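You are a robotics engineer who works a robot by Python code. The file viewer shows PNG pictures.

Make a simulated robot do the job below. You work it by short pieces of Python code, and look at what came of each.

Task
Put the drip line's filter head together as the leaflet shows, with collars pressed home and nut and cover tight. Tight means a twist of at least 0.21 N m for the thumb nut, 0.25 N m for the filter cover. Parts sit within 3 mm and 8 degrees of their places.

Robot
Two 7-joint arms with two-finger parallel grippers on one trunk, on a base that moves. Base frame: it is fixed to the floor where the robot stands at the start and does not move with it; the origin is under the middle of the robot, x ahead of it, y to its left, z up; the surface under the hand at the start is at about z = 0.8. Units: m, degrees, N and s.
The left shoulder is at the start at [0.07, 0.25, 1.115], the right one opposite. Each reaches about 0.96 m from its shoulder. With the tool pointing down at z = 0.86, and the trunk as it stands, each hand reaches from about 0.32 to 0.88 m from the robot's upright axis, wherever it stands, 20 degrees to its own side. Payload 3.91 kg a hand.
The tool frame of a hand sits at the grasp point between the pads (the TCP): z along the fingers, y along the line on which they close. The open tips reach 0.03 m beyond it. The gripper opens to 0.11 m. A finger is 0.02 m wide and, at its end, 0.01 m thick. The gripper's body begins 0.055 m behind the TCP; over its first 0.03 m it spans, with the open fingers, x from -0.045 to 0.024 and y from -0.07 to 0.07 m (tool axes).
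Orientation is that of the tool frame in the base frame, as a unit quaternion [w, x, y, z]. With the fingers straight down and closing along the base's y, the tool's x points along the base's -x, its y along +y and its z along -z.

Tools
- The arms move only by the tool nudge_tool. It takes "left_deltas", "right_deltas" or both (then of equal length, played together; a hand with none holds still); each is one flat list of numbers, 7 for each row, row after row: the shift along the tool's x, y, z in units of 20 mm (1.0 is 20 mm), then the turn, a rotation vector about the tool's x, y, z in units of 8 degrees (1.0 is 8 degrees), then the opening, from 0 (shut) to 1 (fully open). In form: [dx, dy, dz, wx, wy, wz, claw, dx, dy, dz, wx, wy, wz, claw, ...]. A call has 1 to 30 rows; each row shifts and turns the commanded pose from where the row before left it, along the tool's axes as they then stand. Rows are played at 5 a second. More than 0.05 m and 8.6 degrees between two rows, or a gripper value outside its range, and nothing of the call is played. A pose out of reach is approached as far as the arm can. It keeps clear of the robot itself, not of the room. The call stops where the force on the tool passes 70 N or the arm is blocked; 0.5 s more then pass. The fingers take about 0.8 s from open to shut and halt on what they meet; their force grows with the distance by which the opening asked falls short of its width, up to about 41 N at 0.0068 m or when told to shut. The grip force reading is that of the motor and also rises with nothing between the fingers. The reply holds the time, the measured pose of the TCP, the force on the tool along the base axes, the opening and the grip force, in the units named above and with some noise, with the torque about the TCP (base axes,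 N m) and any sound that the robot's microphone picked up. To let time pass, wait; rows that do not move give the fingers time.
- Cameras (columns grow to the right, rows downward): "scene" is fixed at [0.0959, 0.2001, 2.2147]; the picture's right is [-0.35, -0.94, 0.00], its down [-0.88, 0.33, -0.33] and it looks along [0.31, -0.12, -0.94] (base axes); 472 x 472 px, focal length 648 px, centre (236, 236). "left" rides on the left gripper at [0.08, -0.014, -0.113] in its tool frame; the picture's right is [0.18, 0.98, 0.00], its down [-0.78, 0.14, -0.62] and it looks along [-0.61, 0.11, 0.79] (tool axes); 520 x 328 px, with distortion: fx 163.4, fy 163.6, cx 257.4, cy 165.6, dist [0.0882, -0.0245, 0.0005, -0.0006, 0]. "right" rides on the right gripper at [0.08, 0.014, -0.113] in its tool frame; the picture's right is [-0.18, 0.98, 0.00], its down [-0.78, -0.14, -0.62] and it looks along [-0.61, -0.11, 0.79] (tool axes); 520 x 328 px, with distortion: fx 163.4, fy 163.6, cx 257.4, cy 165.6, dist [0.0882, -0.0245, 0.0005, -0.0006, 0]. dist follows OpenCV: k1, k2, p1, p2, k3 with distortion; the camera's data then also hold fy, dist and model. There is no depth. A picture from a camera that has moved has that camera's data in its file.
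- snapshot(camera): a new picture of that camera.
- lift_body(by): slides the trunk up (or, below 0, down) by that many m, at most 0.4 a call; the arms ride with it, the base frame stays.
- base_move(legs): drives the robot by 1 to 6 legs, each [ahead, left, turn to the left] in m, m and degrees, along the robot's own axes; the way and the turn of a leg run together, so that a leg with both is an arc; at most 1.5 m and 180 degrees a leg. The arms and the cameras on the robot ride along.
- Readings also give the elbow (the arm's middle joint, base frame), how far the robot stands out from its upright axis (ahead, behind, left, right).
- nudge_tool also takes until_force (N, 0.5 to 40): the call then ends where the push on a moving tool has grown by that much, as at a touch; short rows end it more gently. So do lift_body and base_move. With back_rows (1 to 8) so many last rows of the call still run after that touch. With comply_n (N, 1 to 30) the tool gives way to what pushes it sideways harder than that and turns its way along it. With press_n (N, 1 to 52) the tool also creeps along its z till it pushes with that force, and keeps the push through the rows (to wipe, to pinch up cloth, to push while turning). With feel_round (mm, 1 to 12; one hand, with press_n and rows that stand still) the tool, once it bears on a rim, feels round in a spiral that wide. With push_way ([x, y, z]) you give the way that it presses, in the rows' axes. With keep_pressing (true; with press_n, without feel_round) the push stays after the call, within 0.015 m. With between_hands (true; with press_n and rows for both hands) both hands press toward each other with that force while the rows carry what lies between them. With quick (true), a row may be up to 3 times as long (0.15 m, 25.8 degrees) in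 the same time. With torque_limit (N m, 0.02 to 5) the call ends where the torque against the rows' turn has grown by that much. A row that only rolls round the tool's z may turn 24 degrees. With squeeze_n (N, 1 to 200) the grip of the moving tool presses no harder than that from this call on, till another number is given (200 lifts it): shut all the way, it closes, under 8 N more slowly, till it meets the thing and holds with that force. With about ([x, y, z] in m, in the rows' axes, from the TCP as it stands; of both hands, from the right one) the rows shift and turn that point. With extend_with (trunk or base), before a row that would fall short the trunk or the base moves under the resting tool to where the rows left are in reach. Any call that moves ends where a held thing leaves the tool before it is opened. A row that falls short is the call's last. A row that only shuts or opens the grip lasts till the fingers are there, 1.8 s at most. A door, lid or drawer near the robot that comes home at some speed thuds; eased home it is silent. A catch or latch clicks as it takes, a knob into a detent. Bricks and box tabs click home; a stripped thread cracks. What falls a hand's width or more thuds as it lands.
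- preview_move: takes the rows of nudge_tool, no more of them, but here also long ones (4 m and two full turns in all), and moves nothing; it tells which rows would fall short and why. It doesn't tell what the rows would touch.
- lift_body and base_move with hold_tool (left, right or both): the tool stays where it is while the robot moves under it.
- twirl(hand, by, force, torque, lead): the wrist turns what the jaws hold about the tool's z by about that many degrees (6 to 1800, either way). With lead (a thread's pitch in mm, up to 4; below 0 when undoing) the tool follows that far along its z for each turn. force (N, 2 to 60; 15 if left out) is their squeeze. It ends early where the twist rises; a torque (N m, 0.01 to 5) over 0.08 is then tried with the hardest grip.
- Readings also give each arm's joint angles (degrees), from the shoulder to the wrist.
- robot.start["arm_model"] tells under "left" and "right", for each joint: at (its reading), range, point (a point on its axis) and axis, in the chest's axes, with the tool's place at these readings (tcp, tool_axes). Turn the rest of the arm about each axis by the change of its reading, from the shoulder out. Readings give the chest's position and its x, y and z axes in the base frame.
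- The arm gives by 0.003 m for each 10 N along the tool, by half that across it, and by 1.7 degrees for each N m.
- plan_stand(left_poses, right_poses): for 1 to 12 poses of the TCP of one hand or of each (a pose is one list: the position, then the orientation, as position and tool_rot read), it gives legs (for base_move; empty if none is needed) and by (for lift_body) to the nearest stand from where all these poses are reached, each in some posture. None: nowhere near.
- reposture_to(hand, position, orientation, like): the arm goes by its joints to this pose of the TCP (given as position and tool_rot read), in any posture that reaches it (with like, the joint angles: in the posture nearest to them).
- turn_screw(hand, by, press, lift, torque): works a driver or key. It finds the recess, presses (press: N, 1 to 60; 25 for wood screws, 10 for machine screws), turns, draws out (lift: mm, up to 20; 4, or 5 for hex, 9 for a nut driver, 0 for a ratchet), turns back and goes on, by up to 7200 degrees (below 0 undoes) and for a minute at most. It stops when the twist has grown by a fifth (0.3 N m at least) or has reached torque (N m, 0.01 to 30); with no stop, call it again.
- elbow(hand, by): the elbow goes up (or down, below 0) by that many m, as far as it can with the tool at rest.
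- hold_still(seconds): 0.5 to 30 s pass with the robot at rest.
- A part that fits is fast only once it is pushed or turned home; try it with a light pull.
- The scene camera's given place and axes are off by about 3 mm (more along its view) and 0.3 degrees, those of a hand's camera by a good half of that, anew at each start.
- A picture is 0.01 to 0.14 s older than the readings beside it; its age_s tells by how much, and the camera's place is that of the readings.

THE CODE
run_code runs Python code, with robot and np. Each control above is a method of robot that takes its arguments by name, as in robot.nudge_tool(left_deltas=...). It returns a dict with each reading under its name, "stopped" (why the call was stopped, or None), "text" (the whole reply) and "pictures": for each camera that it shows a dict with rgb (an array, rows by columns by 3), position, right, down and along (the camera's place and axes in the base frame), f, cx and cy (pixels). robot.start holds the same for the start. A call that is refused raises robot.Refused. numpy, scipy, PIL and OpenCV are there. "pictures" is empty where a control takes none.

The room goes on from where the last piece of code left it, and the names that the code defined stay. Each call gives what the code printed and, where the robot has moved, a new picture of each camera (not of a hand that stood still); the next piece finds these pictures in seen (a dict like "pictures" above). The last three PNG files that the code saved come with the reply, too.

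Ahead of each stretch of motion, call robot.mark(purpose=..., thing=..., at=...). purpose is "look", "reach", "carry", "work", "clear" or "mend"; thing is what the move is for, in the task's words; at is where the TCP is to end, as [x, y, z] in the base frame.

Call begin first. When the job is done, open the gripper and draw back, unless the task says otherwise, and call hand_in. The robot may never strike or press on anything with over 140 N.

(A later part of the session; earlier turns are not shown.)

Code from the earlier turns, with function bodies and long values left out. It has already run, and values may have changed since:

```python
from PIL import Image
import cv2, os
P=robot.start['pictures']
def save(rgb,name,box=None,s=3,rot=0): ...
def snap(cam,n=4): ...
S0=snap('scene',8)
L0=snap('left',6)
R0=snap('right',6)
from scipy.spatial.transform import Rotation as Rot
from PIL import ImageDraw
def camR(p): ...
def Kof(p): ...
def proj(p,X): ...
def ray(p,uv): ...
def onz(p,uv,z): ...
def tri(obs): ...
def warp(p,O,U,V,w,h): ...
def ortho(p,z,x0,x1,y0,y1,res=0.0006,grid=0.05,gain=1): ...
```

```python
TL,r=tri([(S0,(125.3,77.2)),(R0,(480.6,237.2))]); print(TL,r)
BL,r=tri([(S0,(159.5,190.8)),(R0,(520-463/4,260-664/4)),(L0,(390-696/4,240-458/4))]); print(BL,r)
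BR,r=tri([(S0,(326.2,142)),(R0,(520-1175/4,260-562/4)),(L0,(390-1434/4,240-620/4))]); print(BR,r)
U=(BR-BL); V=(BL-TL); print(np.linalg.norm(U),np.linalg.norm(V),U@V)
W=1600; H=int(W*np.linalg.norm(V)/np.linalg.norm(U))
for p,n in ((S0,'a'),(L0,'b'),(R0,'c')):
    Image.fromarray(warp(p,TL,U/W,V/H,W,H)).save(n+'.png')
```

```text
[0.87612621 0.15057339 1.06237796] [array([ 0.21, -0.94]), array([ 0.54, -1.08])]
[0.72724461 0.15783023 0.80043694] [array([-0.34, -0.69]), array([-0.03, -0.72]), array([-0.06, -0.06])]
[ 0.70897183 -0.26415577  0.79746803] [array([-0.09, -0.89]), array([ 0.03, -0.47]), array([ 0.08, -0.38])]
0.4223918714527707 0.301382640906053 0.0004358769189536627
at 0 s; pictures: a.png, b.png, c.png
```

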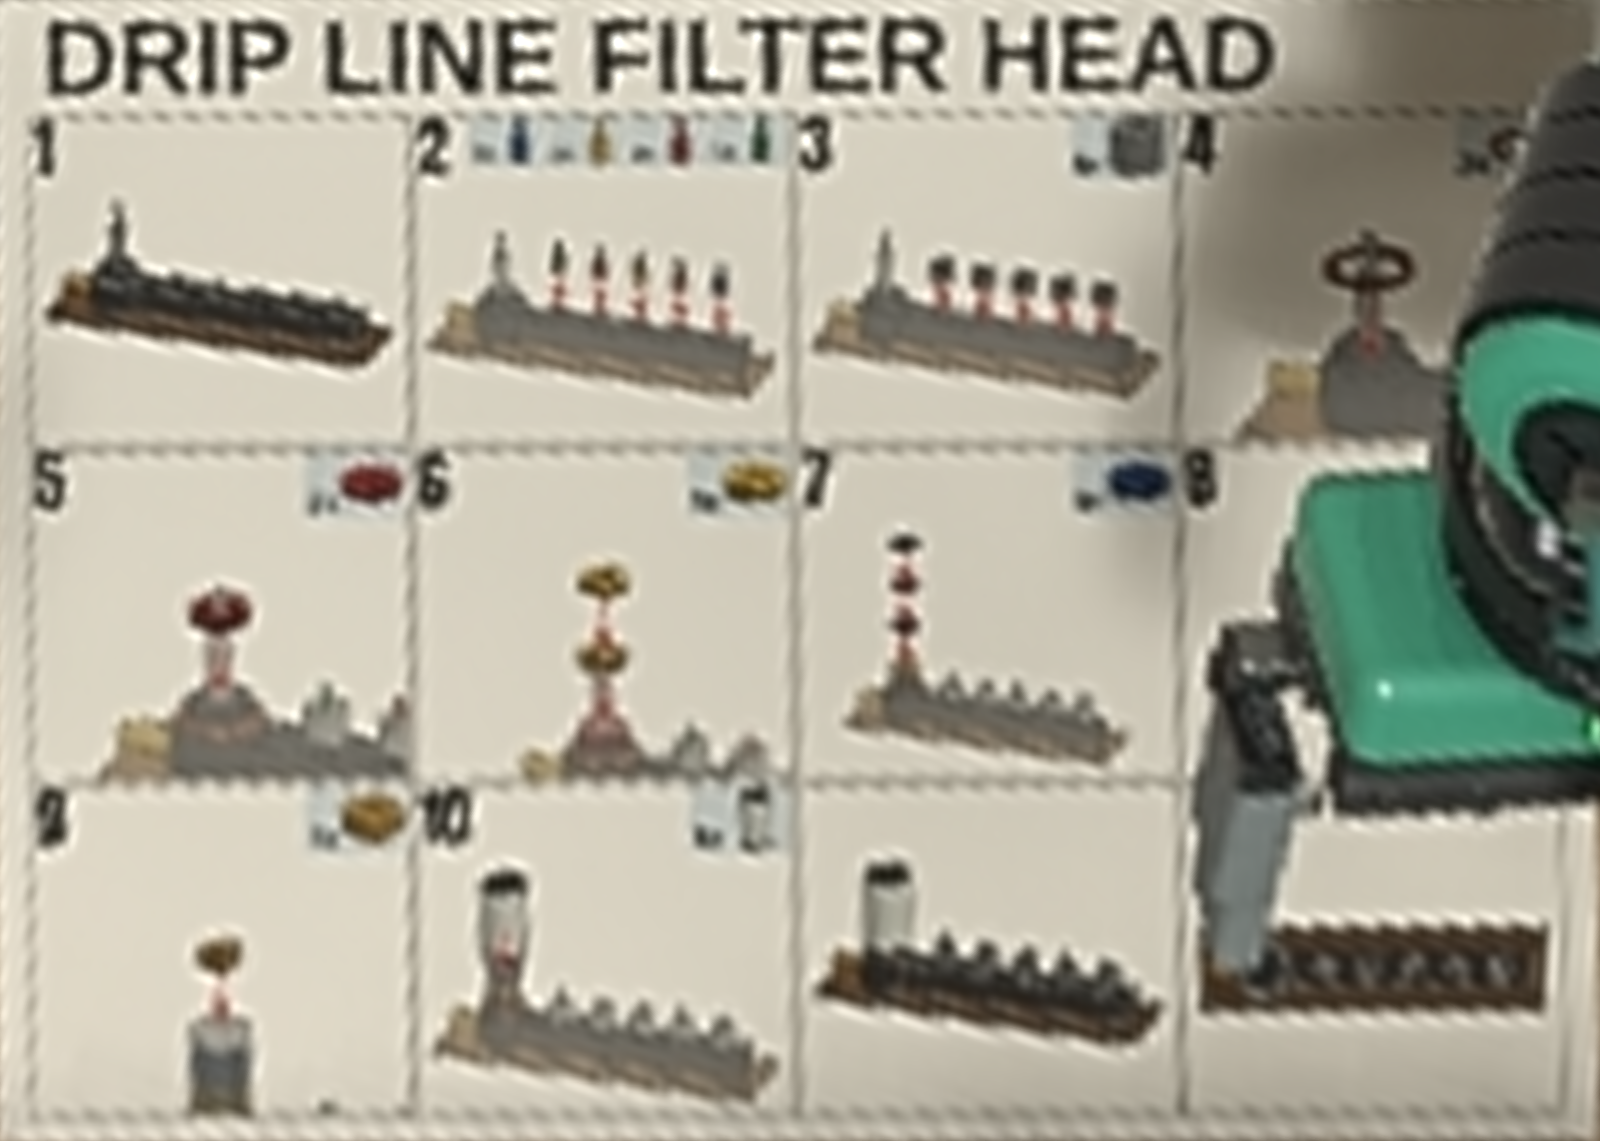

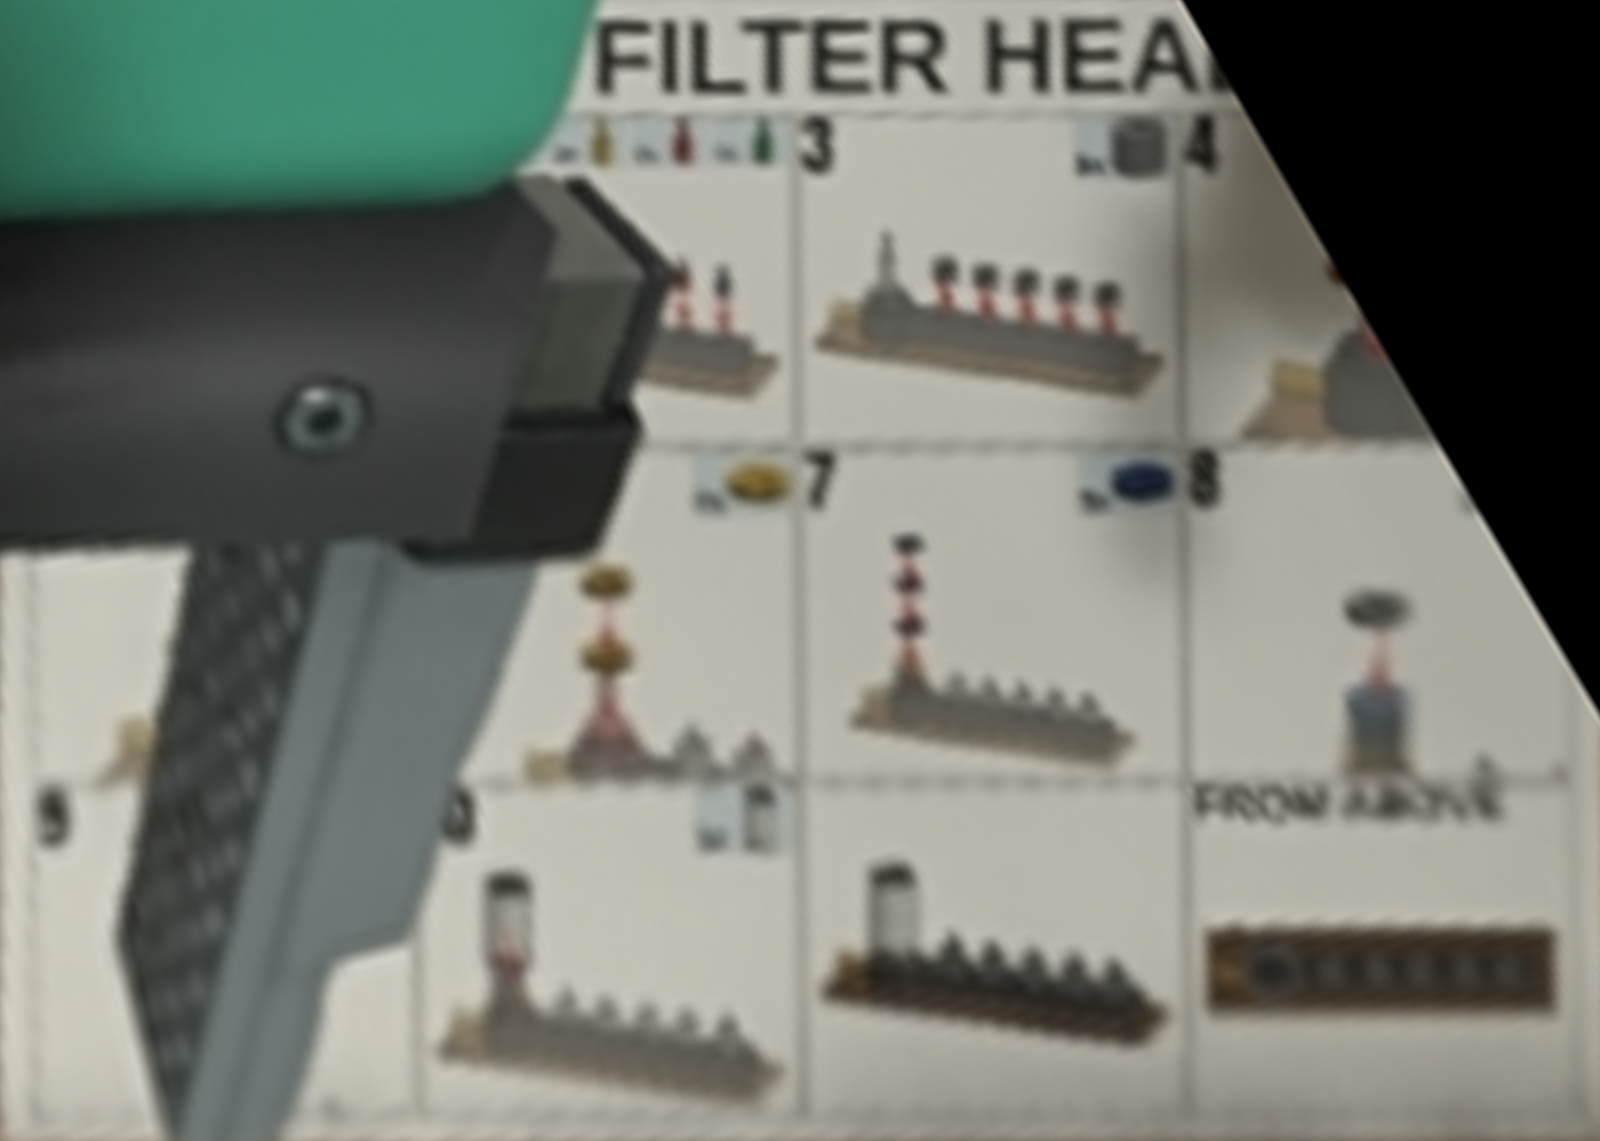

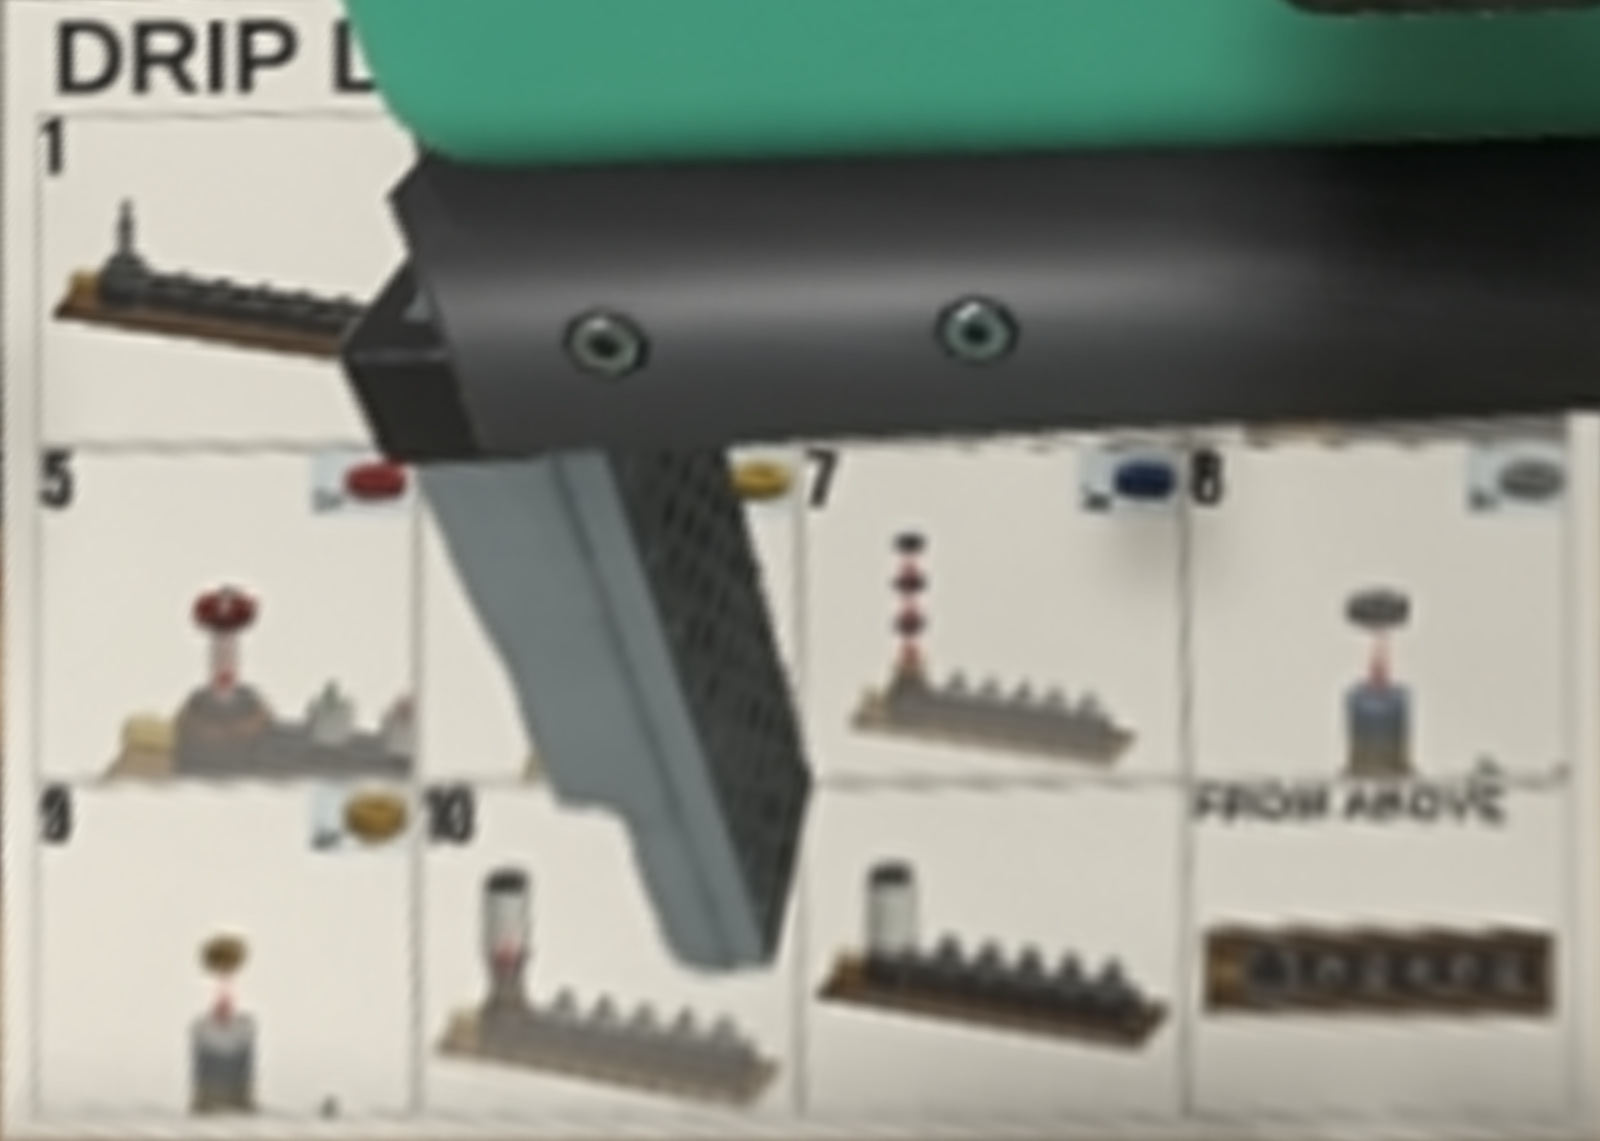

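```python
def zoom(p,c,half=20,s=10,gain=1.0,circles=(),pts=(),tick=5,flip=False):
    if len(c)==3: c=proj(p,c)
    hx,hy=(half,half) if np.isscalar(half) else half
    u0=int(round(c[0]-hx)); v0=int(round(c[1]-hy))
    a=np.clip(np.asarray(p['rgb'],float)*gain,0,255).astype(np.uint8)
    im=Image.fromarray(a).crop((u0,v0,u0+2*hx,v0+2*hy)).resize((2*hx*s,2*hy*s),Image.BICUBIC)
    d=ImageDraw.Draw(im,'RGBA')
    T=lambda uv:((uv[0]-u0+.5)*s,(uv[1]-v0+.5)*s)   # pixel index coordinates
    for (x,y,z,r) in circles:
        t=np.linspace(0,2*np.pi,49)
        uv=proj(p,np.stack([x+r*np.cos(t),y+r*np.sin(t),z+0*t],-1))
        for q in uv:
            X,Y=T(q); d.ellipse([X-1,Y-1,X+1,Y+1],fill=(0,255,0,255))
    for q in pts:
        q=proj(p,q) if len(q)==3 else q
        X,Y=T(q); d.line([(X-4,Y),(X+4,Y)],fill=(255,0,255,255)); d.line([(X,Y-4),(X,Y+4)],fill=(255,0,255,255))
    if flip: im=im.rotate(180); d=ImageDraw.Draw(im,'RGBA')
    if tick:
        for u in range(u0,u0+2*hx):
            if u%tick==0:
                X=T((u,0))[0]; X=im.width-X if flip else X
                d.line([(X,0),(X,6)],fill=(255,255,0,255))
                if u%(2*tick)==0: d.text((X-8,7),str(u),fill=(255,255,0,255))
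        for v in range(v0,v0+2*hy):
            if v%tick==0:
                Y=T((0,v))[1]; Y=im.height-Y if flip else Y
                d.line([(0,Y),(6,Y)],fill=(255,255,0,255))
                if v%(2*tick)==0: d.text((7,Y-5),str(v),fill=(255,255,0,255))
    return im
def sheet(ims,name,cols=4):
    w=max(i.width for i in ims); h=max(i.height for i in ims); rows=(len(ims)+cols-1)//cols
    S=Image.new('RGB',(w*min(cols,len(ims)),h*rows))
    for k,i in enumerate(ims): S.paste(i,((k%cols)*w,(k//cols)*h))
    S.save(name)
sheet([zoom(S0,(90,140),(50,30),8),zoom(L0,(250,172),(50,30),8,flip=True),zoom(R0,(455,155),(50,30),8,flip=True),zoom(R0,(210,165),(50,30),8,flip=True)],'a.png',2)
sheet([zoom(S0,(200,262),(40,30),10,gain=1.6),zoom(L0,(205,25),(40,30),10,gain=1.6,flip=True),zoom(S0,(335,160),(40,30),10,gain=1.3),zoom(L0,(35,60),(40,30),10,gain=1.3,flip=True)],'b.png',2)
print(onz(S0,(64,129),0.82))
```

```text
[0.95134134 0.32320744 0.82      ]
at 0 s; pictures: a.png, b.png
```

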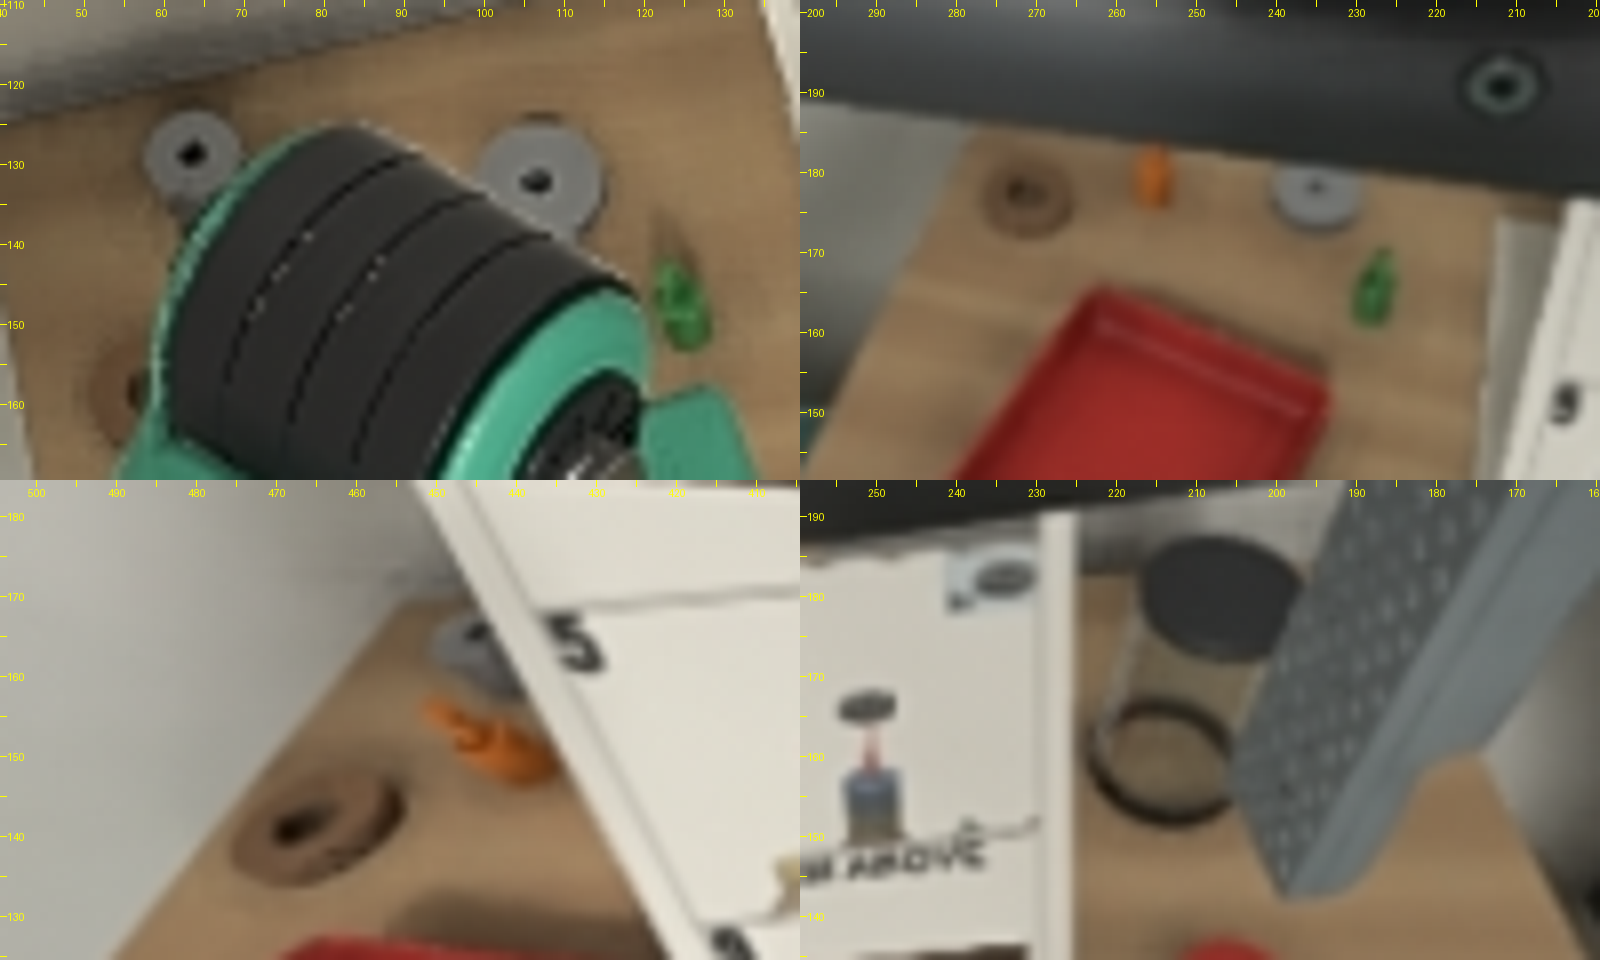

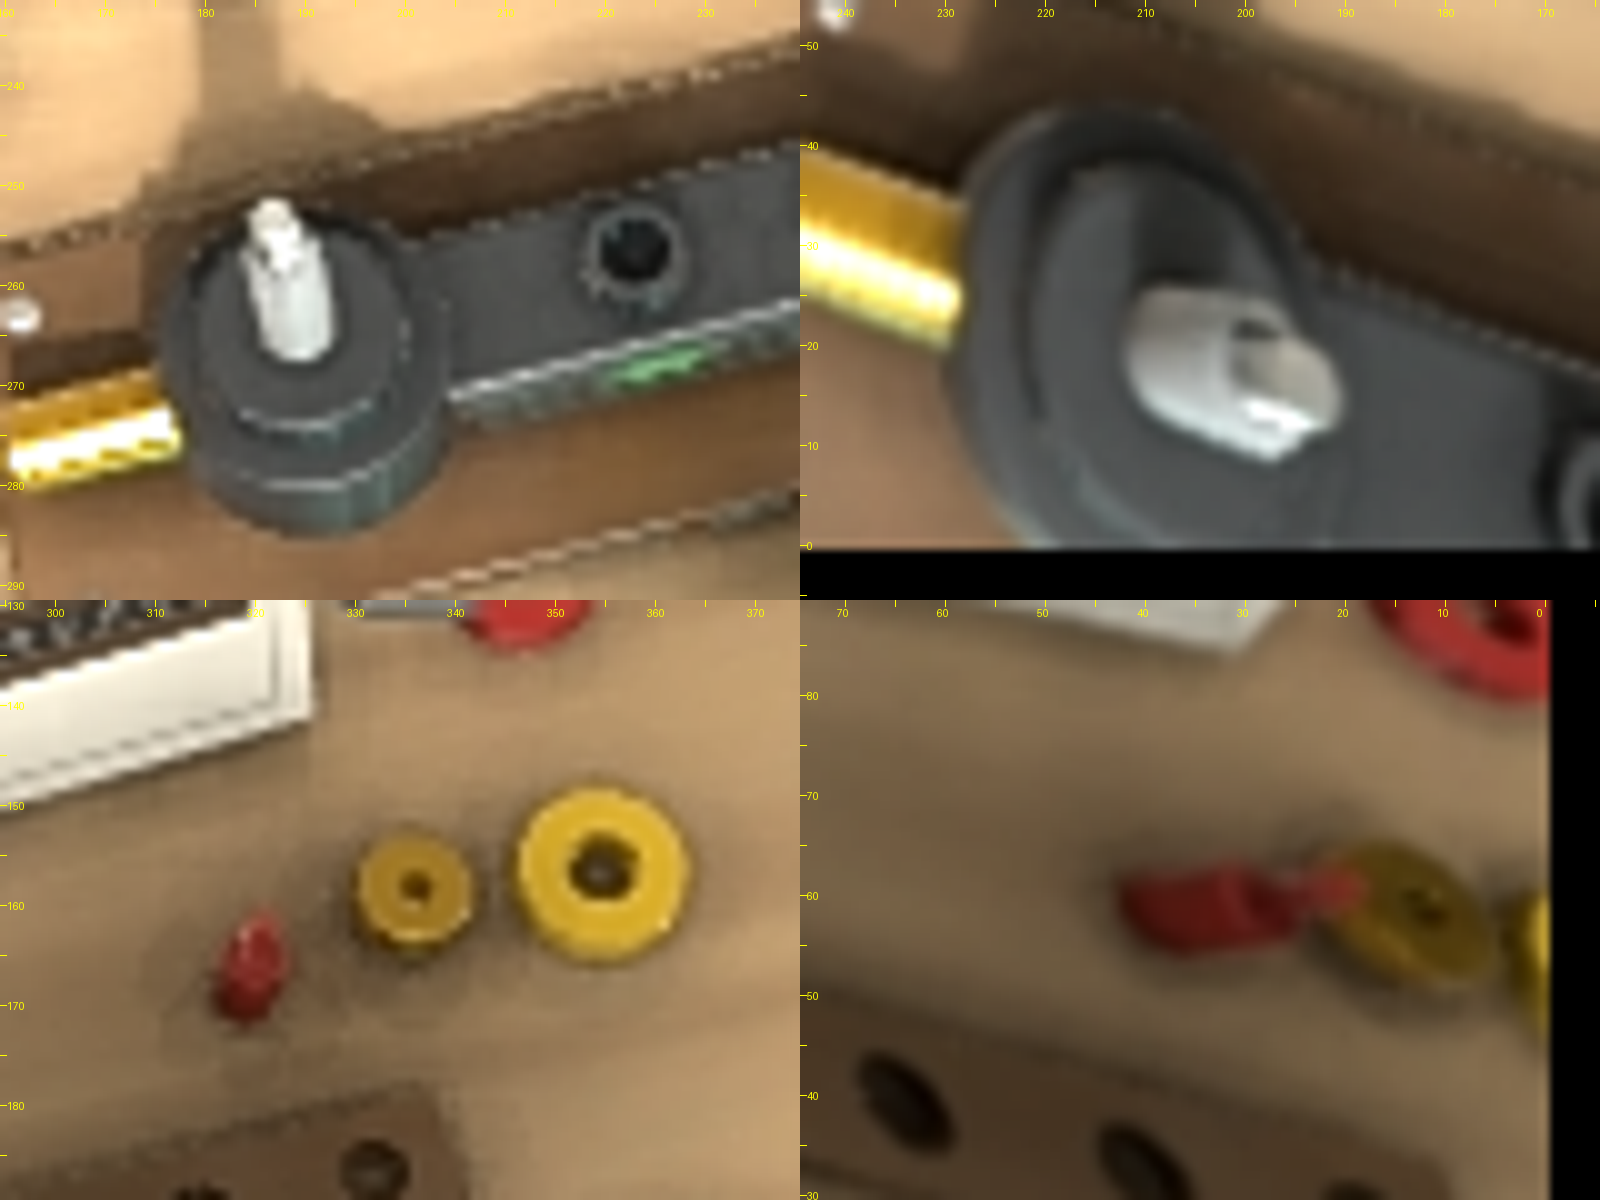

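```python
np.set_printoptions(precision=4,suppress=True,linewidth=160)
def darkc(p,c,half=3,bright=False):
    if len(c)==3: c=proj(p,c)
    g=np.asarray(p['rgb'],float).mean(2)
    if bright: g=255-g
    u,v=int(round(c[0])),int(round(c[1]))
    w=g[v-half:v+half+1,u-half:u+half+1]; j=np.unravel_index(w.argmin(),w.shape); u+=j[1]-half; v+=j[0]-half
    w=g[v-half:v+half+1,u-half:u+half+1]; m=np.clip((w.min()+np.median(w))/2+10-w,0,None)
    vv,uu=np.mgrid[-half:half+1,-half:half+1]
    return np.array([u+(m*uu).sum()/m.sum(),v+(m*vv).sum()/m.sum()])
for c in [(0.643,0.298),(0.624,0.213),(0.586,0.269),(0.619,0.046)]:
    X=np.array([*c,0.818]); o=[(p,darkc(p,X)) for p in (S0,L0,R0)]
    print('collar',*tri(o))
print('far collar',*tri([(S0,(63.7,128.7)),(R0,(444.5,165.5))]))
print('spindle top',*tri([(S0,(186.6,253.4)),(L0,(193.7,15.3))]))
print('spindle base',*tri([(S0,(189.3,264.3)),(L0,(206.7,18.8))]))
print('port',*tri([(S0,(222.8,256.3)),(L0,(162.5,2))]))
print('red tip',*tri([(S0,(320.8,162)),(L0,(19.5,61)),(R0,(235.8,91.5))]))
print('nut',*tri([(S0,(336.1,158.1)),(L0,(11.8,59)),(R0,darkc(R0,(218,98)))]))
print('green tip',*tri([(S0,(123,143)),(L0,(226.3,169.8))]))
print('grey',*tri([(S0,(106.5,132)),(L0,(235,178.2))]))
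for z in (0.8,0.9): print('cover',onz(R0,(212.8,159.3),z),onz(R0,(206.5,179.6),z))
def Rdown(yaw=0,tilt=0):
    # yaw: about base z (deg); tilt: fingers lean forward (deg)
    return Rot.from_euler('z',yaw,degrees=True)*Rot.from_euler('y',-tilt,degrees=True)*Rot.from_quat([0,1,0,0])
def q4(R): q=R.as_quat(); return [q[3],q[0],q[1],q[2]]
def Rq(q): return Rot.from_quat([q[1],q[2],q[3],q[0]])
def pose(p,yaw=0,tilt=0): return [float(a) for a in list(p)+q4(Rdown(yaw,tilt))]
lp=[pose([0.952,0.323,0.835]),pose([0.952,0.323,0.92]),pose([0.915,0.228,0.832]),pose([0.51,0.15,0.87]),pose([0.51,0.15,1.0]),pose([0.5,0.07,0.88]),pose([0.485,-0.09,0.88]),pose([0.5,0.39,0.83]),pose([0.5,0.278,0.83])]
rp=[pose([0.826,-0.338,0.88]),pose([0.826,-0.338,1.0]),pose([0.51,0.15,0.87]),pose([0.51,0.15,1.05]),pose([0.48,-0.14,0.88]),pose([0.511,-0.223,0.84])]
print(robot.plan_stand(left_poses=lp,right_poses=rp))
```

```text
collar [0.643  0.2986 0.8168] [array([-0.09, -0.09]), array([-0.09,  0.23]), array([-0.  , -0.43])]
collar [0.6242 0.2131 0.8165] [array([ 0.02, -0.08]), array([0.03, 0.35]), array([ 0.03, -0.52])]
Traceback (most recent call last):
  File "code6", line 13, in <module>
    X=np.array([*c,0.818]); o=[(p,darkc(p,X)) for p in (S0,L0,R0)]
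                                  ~~~~~^^^^^
  File "code6", line 8, in darkc
    w=g[v-half:v+half+1,u-half:u+half+1]; j=np.unravel_index(w.argmin(),w.shape); u+=j[1]-half; v+=j[0]-half
                                                             ~~~~~~~~^^
ValueError: attempt to get argmin of an empty sequence
at 0 s; pictures: none, as the robot has not moved
```

```python
for c,cs in [((0.586,0.269),(S0,L0)),((0.619,0.046),(S0,L0,R0))]:
    X=np.array([*c,0.818]); o=[(p,darkc(p,X)) for p in cs]
    print('collar',*tri(o))
print('far collar',*tri([(S0,(63.7,128.7)),(R0,(444.5,165.5))]))
print('spindle top',*tri([(S0,(186.6,253.4)),(L0,(193.7,15.3))]))
print('spindle base',*tri([(S0,(189.3,264.3)),(L0,(206.7,18.8))]))
print('port',*tri([(S0,(222.8,256.3)),(L0,(162.5,2))]))
print('red tip',*tri([(S0,(320.8,162)),(L0,(19.5,61)),(R0,(235.8,91.5))]))
print('nut',*tri([(S0,(336.1,158.1)),(L0,(11.8,59)),(R0,darkc(R0,(218,98)))]))
print('green tip',*tri([(S0,(123,143)),(L0,(226.3,169.8))]))
print('grey',*tri([(S0,(106.5,132)),(L0,(235,178.2))]))
for z in (0.8,0.9): print('cover',onz(R0,(212.8,159.3),z),onz(R0,(206.5,179.6),z))
def Rdown(yaw=0,tilt=0):
    # yaw: about base z (deg); tilt: fingers lean forward (deg)
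    return Rot.from_euler('z',yaw,degrees=True)*Rot.from_euler('y',-tilt,degrees=True)*Rot.from_quat([0,1,0,0])
def q4(R): q=R.as_quat(); return [q[3],q[0],q[1],q[2]]
def Rq(q): return Rot.from_quat([q[1],q[2],q[3],q[0]])
def pose(p,yaw=0,tilt=0): return [float(a) for a in list(p)+q4(Rdown(yaw,tilt))]
lp=[pose([0.952,0.323,0.835]),pose([0.952,0.323,0.92]),pose([0.915,0.228,0.832]),pose([0.51,0.15,0.87]),pose([0.51,0.15,1.0]),pose([0.5,0.07,0.88]),pose([0.485,-0.09,0.88]),pose([0.5,0.39,0.83]),pose([0.5,0.278,0.83])]
rp=[pose([0.826,-0.338,0.88]),pose([0.826,-0.338,1.0]),pose([0.51,0.15,0.87]),pose([0.51,0.15,1.05]),pose([0.48,-0.14,0.88]),pose([0.511,-0.223,0.84])]
print(robot.plan_stand(left_poses=lp,right_poses=rp))
```

```text
collar [0.5855 0.2681 0.821 ] [array([ 0.09, -0.04]), array([0.07, 0.05])]
collar [0.619  0.0462 0.8169] [array([ 0.21, -0.07]), array([0.22, 0.25]), array([ 0.1 , -0.21])]
far collar [0.956  0.3237 0.8163] [array([ 0.01, -0.49]), array([ 0.1 , -0.39])]
spindle top [0.5098 0.1534 0.943 ] [array([ 0.09, -0.14]), array([ 0.2 , -0.09])]
spindle base [0.5093 0.1529 0.8668] [array([ 0.2 , -0.27]), array([ 0.36, -0.14])]
port [0.5042 0.0785 0.8524] [array([-0.13,  0.3 ]), array([-0.33,  0.39])]
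red tip [ 0.6431 -0.2157  0.8401] [array([-0.3 ,  0.82]), array([-0.94, -1.16]), array([0.14, 1.88])]
nut [ 0.6532 -0.2654  0.8085] [array([0.27, 0.24]), array([-0.26, -0.39]), array([0.46, 0.69])]
green tip [0.857  0.2006 0.8348] [array([ 0.19, -0.  ]), array([0.12, 0.07])]
grey [0.9176 0.2303 0.8028] [array([-0.16,  0.03]), array([-0.12, -0.02])]
cover [ 0.8251 -0.3427  0.8   ] [ 0.9026 -0.3927  0.8   ]
cover [ 0.7603 -0.2971  0.9   ] [ 0.8192 -0.335   0.9   ]
{'stopped': None, 'text': 'legs: [[0.3, 0.0, 0.0]]\nby: 0.3', 'legs': [[0.3, 0.0, 0.0]], 'by': 0.3, 'pictures': {}}
at 0 s; pictures: scene
```

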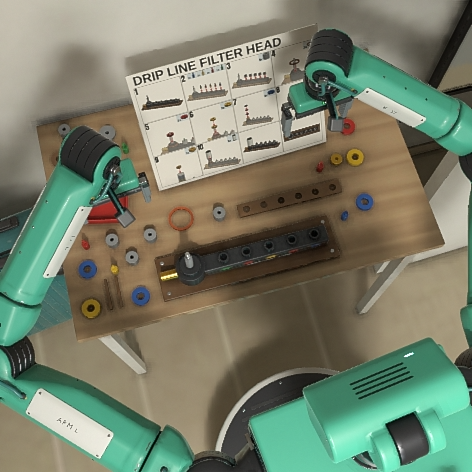

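```python
AM=robot.start['arm_model']
def fk(h,q,full=False):
    m=AM[h]; R=np.eye(3); t=np.zeros(3); pts=[]; axs=[]
    for a0,pt,ax,qq in zip(m['at'],m['point'],m['axis'],q):
        pt=np.array(pt); ax=np.array(ax)/np.linalg.norm(ax)
        pts.append(R@pt+t); axs.append(R@ax)
        Rj=Rot.from_rotvec(ax*np.radians(qq-a0)).as_matrix()
        t=t+R@(pt-Rj@pt); R=R@Rj
    p=R@np.array(m['tcp'])+t; Rt=R@np.array(m['tool_axes']).T
    return (p,Rt,np.array(pts),np.array(axs)) if full else (p,Rt)
def ik(h,p,Rt,q0=None,margin=2,it=80):
    m=AM[h]; rg=np.array(m['range']); lo=rg[:,0]+margin; hi=rg[:,1]-margin
    q=np.clip(np.array(m['at'] if q0 is None else q0,float),lo,hi); mid=(lo+hi)/2; hw=(hi-lo)/2
    for i in range(it):
        pp,RR,pts,axs=fk(h,q,True)
        e=np.r_[p-pp,0.3*Rot.from_matrix(Rt@RR.T).as_rotvec()]
        J=np.vstack([np.cross(axs,pp-pts).T,0.3*axs.T])
        act=np.ones(7)
        for k in range(3):
            Ja=J*act; Ji=Ja.T@np.linalg.inv(Ja@Ja.T+1e-4*np.eye(6))
            g=-(((q-mid)/hw)**5)*0.15*act*(i<it-15)
            dq=np.degrees(Ji@e+(np.eye(7)-Ji@Ja)@g)
            bad=((q>=hi-1e-6)&(dq>0))|((q<=lo+1e-6)&(dq<0))
            if not bad.any(): break
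            act[bad]=0
        dq*=min(1,12/max(1e-9,abs(dq).max()))
        q=np.clip(q+dq,lo,hi)
    pp,RR,pts,axs=fk(h,q,True)
    return q,np.linalg.norm(p-pp)+0.3*Rot.from_matrix(Rt@RR.T).magnitude(),pts
def test(h,P,stand,yaw=0,tilt=0):
    bx,by,hd,lift=stand
    Rb=Rot.from_euler('z',hd,degrees=True).as_matrix()
    p=Rb.T@(np.array(P)-[bx+0.004,by,1.1163+lift]); Rt=Rb.T@Rdown(yaw,tilt).as_matrix()
    return ik(h,p,Rt)
T=[('left',[0.956,0.324,0.835]),('left',[0.956,0.324,0.92]),('left',[0.917,0.23,0.832]),('left',[0.51,0.153,0.87]),('left',[0.51,0.153,1.0]),('left',[0.495,-0.03,0.89]),('left',[0.5,0.39,0.83]),('left',[0.5,0.278,0.83]),
('right',[0.826,-0.338,0.88]),('right',[0.826,-0.338,1.0]),('right',[0.51,0.153,0.89]),('right',[0.51,0.153,1.08]),('right',[0.485,-0.13,0.89]),('right',[0.511,-0.223,0.84])]
for st in [(0.15,0,0,0),(0.17,0,0,0.1),(0.2,0,0,0.15)]:
    print(st)
    for h,Pp in T:
        q,e,pts=test(h,Pp,st); print(' ',h,Pp,np.round(q),round(e,4),'elbow',np.round(pts[3]+[st[0],st[1],1.116+st[3]],2))
```

```text
(0.15, 0, 0, 0)
  left [0.956, 0.324, 0.835] [  83.   23.  -92.   35.  -90.   83. -167.] 0.0 elbow [0.59 0.38 1.07]
  left [0.956, 0.324, 0.92] [  90.   24.  -93.   38.  -87.   88. -166.] 0.0 elbow [0.59 0.39 1.12]
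  left [0.917, 0.23, 0.832] [  84.   24.  -95.   54.  -90.   81. -150.] 0.0 elbow [0.59 0.4  1.08]
  left [0.51, 0.153, 0.87] [  89.   45. -101.  138.  -99.   83.  -86.] 0.0 elbow [0.51 0.52 1.11]
  left [0.51, 0.153, 1.0] [109.  46. -96. 138. -75.  85. -89.] 0.0 elbow [0.49 0.52 1.21]
  left [0.495, -0.03, 0.89] [  97.   12. -103.  125.  -90.   77.  -68.] 0.0 elbow [0.61 0.31 1.16]
  left [0.5, 0.39, 0.83] [  55.   88.  -74.  136. -104.   78. -131.] 0.0 elbow [0.24 0.65 1.1 ]
  left [0.5, 0.278, 0.83] [  70.   70.  -89.  141. -108.   84. -109.] 0.0 elbow [0.36 0.62 1.06]
  right [0.826, -0.338, 0.88] [  89.   46.  -95.   80.  -90.   84. -146.] 0.0 elbow [ 0.51 -0.53  1.11]
  right [0.826, -0.338, 1.0] [ 101.   46.  -98.   80.  -82.   92. -147.] 0.0 elbow [ 0.5  -0.52  1.17]
  right [0.51, 0.153, 0.89] [  96.   -5. -100.  105.  -87.   78.  -70.] 0.0 elbow [ 0.61 -0.19  1.16]
  right [0.51, 0.153, 1.08] [120.  -3. -92. 101. -61.  81. -79.] 0.0 elbow [ 0.56 -0.21  1.32]
  right [0.485, -0.13, 0.89] [  93.   40. -101.  141.  -96.   82.  -79.] 0.0 elbow [ 0.53 -0.49  1.13]
  right [0.511, -0.223, 0.84] [  78.   59.  -95.  139. -106.   85.  -99.] 0.0 elbow [ 0.43 -0.58  1.07]
(0.17, 0, 0, 0.1)
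  left [0.956, 0.324, 0.835] [  75.   23.  -91.   35.  -92.   75. -167.] 0.0 elbow [0.6  0.39 1.12]
  left [0.956, 0.324, 0.92] [  82.   27.  -93.   44.  -90.   81. -163.] 0.0 elbow [0.6  0.41 1.17]
  left [0.917, 0.23, 0.832] [  76.   24.  -95.   54.  -94.   74. -149.] 0.0 elbow [0.6  0.39 1.12]
  left [0.51, 0.153, 0.87] [  71.   45. -102.  136. -118.   82.  -86.] 0.0 elbow [0.51 0.52 1.12]
  left [0.51, 0.153, 1.0] [  94.   45. -100.  142.  -94.   83.  -83.] 0.0011 elbow [0.53 0.52 1.23]
  left [0.495, -0.03, 0.89] [  83.   11. -108.  123. -107.   78.  -65.] 0.0 elbow [0.63 0.3  1.16]
  left [0.5, 0.39, 0.83] [  42.   84.  -79.  131. -119.   67. -127.] 0.0 elbow [0.28 0.65 1.18]
  left [0.5, 0.278, 0.83] [  52.   68.  -89.  136. -125.   77. -108.] 0.0 elbow [0.37 0.61 1.11]
  right [0.826, -0.338, 0.88] [  78.   47.  -94.   81.  -96.   77. -145.] 0.0 elbow [ 0.52 -0.53  1.16]
  right [0.826, -0.338, 1.0] [  91.   49.  -95.   85.  -89.   85. -144.] 0.0 elbow [ 0.51 -0.54  1.22]
  right [0.51, 0.153, 0.89] [  81.   -6. -105.  104. -102.   79.  -68.] 0.0 elbow [ 0.63 -0.19  1.15]
  right [0.51, 0.153, 1.08] [109.  -5. -96. 107. -74.  77. -70.] 0.0 elbow [ 0.61 -0.19  1.35]
  right [0.485, -0.13, 0.89] [  75.   40. -105.  139. -116.   84.  -78.] 0.0 elbow [ 0.54 -0.49  1.13]
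  right [0.511, -0.223, 0.84] [  60.   58.  -95.  135. -123.   81.  -99.] 0.0 elbow [ 0.43 -0.58  1.1 ]
(0.2, 0, 0, 0.15)
  left [0.956, 0.324, 0.835] [  71.   26.  -92.   43.  -94.   71. -163.] 0.0 elbow [0.61 0.41 1.15]
  left [0.956, 0.324, 0.92] [  78.   31.  -93.   52.  -92.   77. -158.] 0.0 elbow [0.61 0.44 1.2 ]
  left [0.917, 0.23, 0.832] [  72.   26.  -95.   58.  -97.   70. -146.] 0.0 elbow [0.61 0.41 1.15]
  left [0.51, 0.153, 0.87] [  61.   45. -103.  135. -128.   82.  -85.] 0.0 elbow [0.52 0.52 1.12]
  left [0.51, 0.153, 1.0] [  82.   44. -100.  142. -104.   86.  -81.] 0.0224 elbow [0.56 0.51 1.22]
  left [0.495, -0.03, 0.89] [  74.   10. -111.  123. -116.   80.  -62.] 0.0 elbow [0.65 0.3  1.16]
  left [0.5, 0.39, 0.83] [  34.   83.  -81.  129. -128.   61. -124.] 0.0 elbow [0.31 0.64 1.21]
  left [0.5, 0.278, 0.83] [  42.   67.  -89.  134. -135.   74. -107.] 0.0 elbow [0.38 0.61 1.14]
  right [0.826, -0.338, 0.88] [  73.   49.  -94.   85. -100.   72. -142.] 0.0 elbow [ 0.53 -0.54  1.18]
  right [0.826, -0.338, 1.0] [  85.   52.  -94.   91.  -93.   82. -141.] 0.0 elbow [ 0.53 -0.55  1.24]
  right [0.51, 0.153, 0.89] [  74.   -7. -107.  104. -110.   80.  -65.] 0.0 elbow [ 0.64 -0.18  1.15]
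  right [0.51, 0.153, 1.08] [103.  -8. -98. 111. -81.  77. -63.] 0.0 elbow [ 0.65 -0.18  1.35]
  right [0.485, -0.13, 0.89] [  65.   40. -106.  139. -127.   85.  -76.] 0.0 elbow [ 0.55 -0.49  1.13]
  right [0.511, -0.223, 0.84] [  49.   58.  -95.  134. -133.   79.  -98.] 0.0 elbow [ 0.44 -0.58  1.12]
at 0 s; pictures: none, as the robot has not moved
```

```python
for e in (2,10,20,30,40,135,140,144):
    q=np.array(AM['left']['at']); q[3]=e; p,R_,pts,axs=fk('left',q,True); print(e,np.linalg.norm(pts[5]-pts[1]).round(4),end='; ')
print()
T=[('left',[0.956,0.324,0.835],20),('left',[0.956,0.324,0.90],20),('left',[0.51,0.153,0.88],0),('left',[0.51,0.153,0.99],0),('left',[0.5,0.39,0.83],0),('left',[0.498,0.278,0.83],0),('left',[0.498,0.278,0.9],0),
('right',[0.822,-0.338,0.91],-45),('right',[0.51,0.153,0.89],0),('right',[0.51,0.153,1.08],0),('right',[0.487,-0.135,0.93],0),('right',[0.511,-0.223,0.92],0)]
for st in [(0.125,0,-4.5,0),(0.135,0,0,0),(0.14,0,0,0)]:
    print(st,[ (int(test(h,Pp,st,yw)[0][3]),round(test(h,Pp,st,yw)[1],3)) for h,Pp,yw in T])
def toolpts(h,rd,pts): return np.array(rd[h+'_position'])+Rq(rd[h+'_tool_rot']).apply(pts)
def boxedges(x,y,z):
    C=np.array([[a,b,c] for a in x for b in y for c in z]); E=[]
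    for i in range(8):
        for j in range(i):
            if (C[i]!=C[j]).sum()==1: E+=list(np.linspace(C[i],C[j],12))
    return np.array(E)
def dots(im_args,P3,col=(255,0,255)):
    p,c,half,s=im_args
    im=zoom(p,c,half,s,gain=1.3); 
    cc=proj(p,c) if len(c)==3 else c
    hx,hy=(half,half) if np.isscalar(half) else half
    u0=int(round(cc[0]-hx)); v0=int(round(cc[1]-hy)); d=ImageDraw.Draw(im)
    for q in proj(p,P3):
        X,Y=(q[0]-u0+.5)*s,(q[1]-v0+.5)*s; d.ellipse([X-1.5,Y-1.5,X+1.5,Y+1.5],fill=col)
    return im
t=np.linspace(0,2*np.pi,40)
M=np.vstack([boxedges((-0.045,0.024),(-0.07,0.07),(-0.055,-0.085)),np.stack([0.045*np.cos(t),0.045*np.sin(t),-0.135+0*t],1),[[0,0,-0.19],[0,0,0]]])
sheet([dots((S0,(322,90),(50,62),8),toolpts('right',robot.start,np.vstack([M,[[0.08,0.014,-0.113]]]))),dots((S0,(108,175),(50,62),8),toolpts('left',robot.start,np.vstack([M,[[0.08,-0.014,-0.113]]])))],'a.png',2)
```

```text
2 0.7706; 10 0.7706; 20 0.7653; 30 0.7542; 40 0.7374; 135 0.3328; 140 0.3023; 144 0.2775; 
(0.125, 0, -4.5, 0) [(31, np.float64(0.0)), (34, np.float64(0.0)), (138, np.float64(0.0)), (137, np.float64(0.0)), (134, np.float64(0.0)), (139, np.float64(0.0)), (142, np.float64(0.002)), (70, np.float64(0.0)), (99, np.float64(0.0)), (95, np.float64(0.0)), (134, np.float64(0.0)), (134, np.float64(0.0))]
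(0.135, 0, 0, 0) [(24, np.float64(0.0)), (28, np.float64(0.0)), (136, np.float64(0.0)), (135, np.float64(0.0)), (133, np.float64(0.0)), (138, np.float64(0.0)), (140, np.float64(0.0)), (77, np.float64(0.0)), (103, np.float64(0.0)), (99, np.float64(0.0)), (139, np.float64(0.0)), (139, np.float64(0.0))]
(0.14, 0, 0, 0) [(28, np.float64(0.0)), (32, np.float64(0.0)), (137, np.float64(0.0)), (136, np.float64(0.0)), (134, np.float64(0.0)), (139, np.float64(0.0)), (141, np.float64(0.0)), (79, np.float64(0.0)), (104, np.float64(0.0)), (100, np.float64(0.0)), (140, np.float64(0.0)), (139, np.float64(0.0))]
at 0 s; pictures: a.png
```

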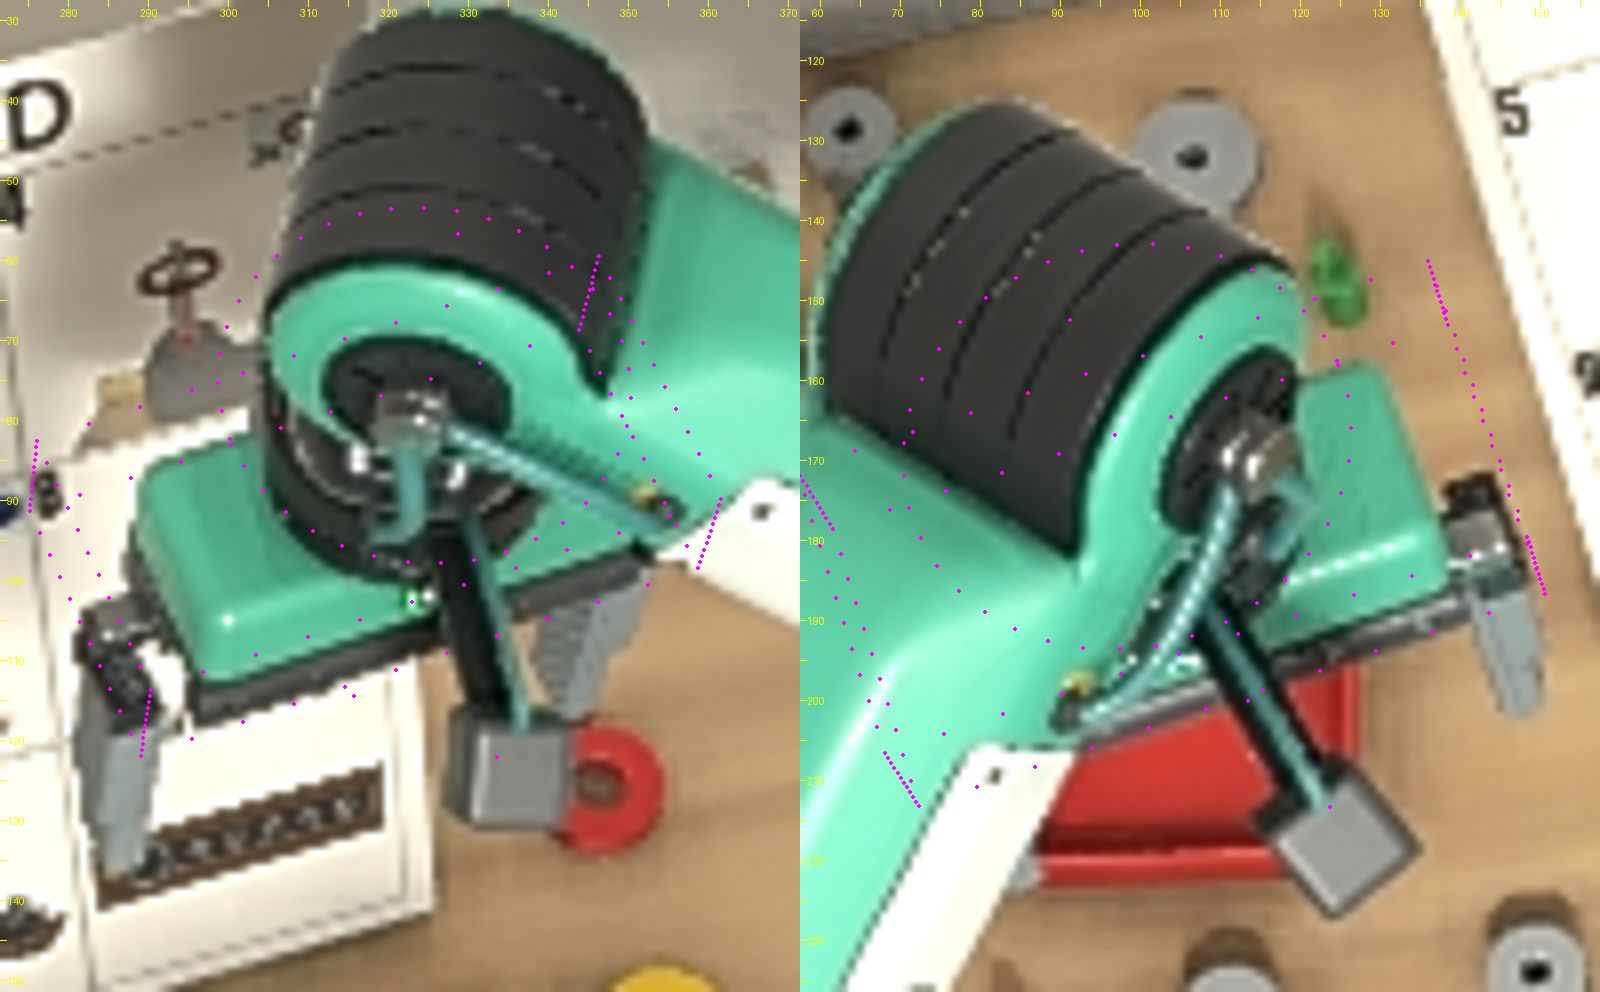

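```python
robot.mark(purpose="reach",thing="parts of the filter head",at=[0.731,0.251,1.129])
rd=robot.base_move(legs=[[0.14,0,0]])
print(rd['text'])
S1=snap('scene',6); L1=snap('left',4); R1=snap('right',4)
```

```text
time_s: 3.8
left_position: [0.6463, 0.2519, 1.1287]
left_tool_rot: [-0.002, 0.0, 1.0, 0.0]
left_wrist_force: [0.9, 0.5, -0.1]
left_ft_torque: [0.0, 0.0, 0.03]
left_gripper_width: 0.1101
left_finger_force: 0.0
left_joint angles: [97.2, 42.8, -69.0, 94.0, -82.3, 115.3, -126.1]
left_elbow: [0.4287, 0.5082, 1.1623]
right_position: [0.6927, -0.17, 1.103]
right_tool_rot: [-0.001, 0.0, 1.0, -0.002]
right_wrist_force: [-0.2, 0.3, -0.1]
right_ft_torque: [0.0, 0.01, 0.0]
right_gripper_width: 0.11
right_finger_force: 0.1
right_joint angles: [92.3, 29.8, -65.9, 84.8, -90.4, 115.3, -124.8]
right_elbow: [0.4793, -0.4318, 1.1362]
trunk travel left (down, up): [-0.55, 0.39]
robot x, y, heading: [0.0552, -0.0005, -0.4]
stands out: [0.694, 0.29, 0.592, 0.518]
chest position: [0.061, -0.0005, 1.1145]
chest axes: [[1.0, 0.0, -0.0044], [0.0, 1.0, -0.0003], [0.0044, 0.0003, 1.0]]
stops so far: 1
stopped in leg 1: the robot was blocked (the scanner: something stands in an arm's way); the commanded pose is now the measured one
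at 4 s; pictures: scene, right, left
```

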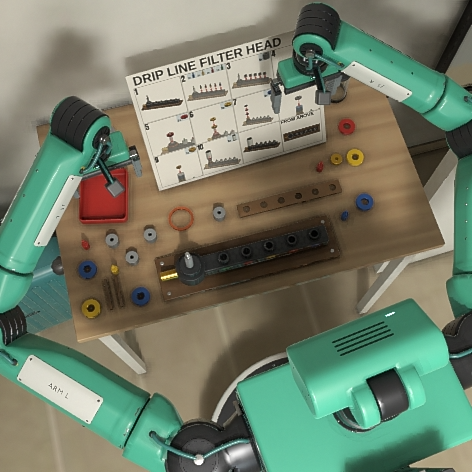

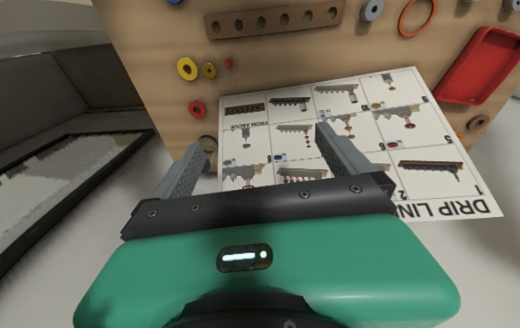

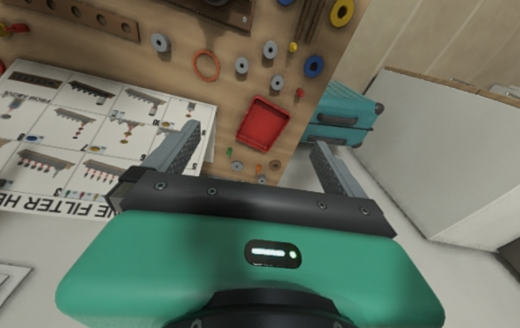

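```python
Image.fromarray(warp(R1,TL,U/W,V/H,W,H)).save('a.png')
sheet([zoom(S1,(335,100),(50,40),8),zoom(L1,(248,165),(50,40),8,flip=True),zoom(R1,(210,140),(50,40),8,flip=True),zoom(R1,(210,70),(50,40),8,flip=True)],'b.png',2)
for k in range(3):
    r=robot.snapshot(camera='right'); print(r.keys()); print({a:b for a,b in r['pictures']['right'].items() if a in('position','along','age_s')}, r.get('right_position'))
```

```text
dict_keys(['stopped', 'text', 'taken', 'pictures'])
{'position': array([ 0.6131, -0.1556,  1.2167]), 'along': array([ 0.6032, -0.1106, -0.7899]), 'age_s': 0.047} None
dict_keys(['stopped', 'text', 'taken', 'pictures'])
{'position': array([ 0.6131, -0.1556,  1.2167]), 'along': array([ 0.6032, -0.1106, -0.7899]), 'age_s': 0.047} None
dict_keys(['stopped', 'text', 'taken', 'pictures'])
{'position': array([ 0.6131, -0.1556,  1.2167]), 'along': array([ 0.6032, -0.1106, -0.7899]), 'age_s': 0.047} None
at 4 s; pictures: a.png, b.png
```

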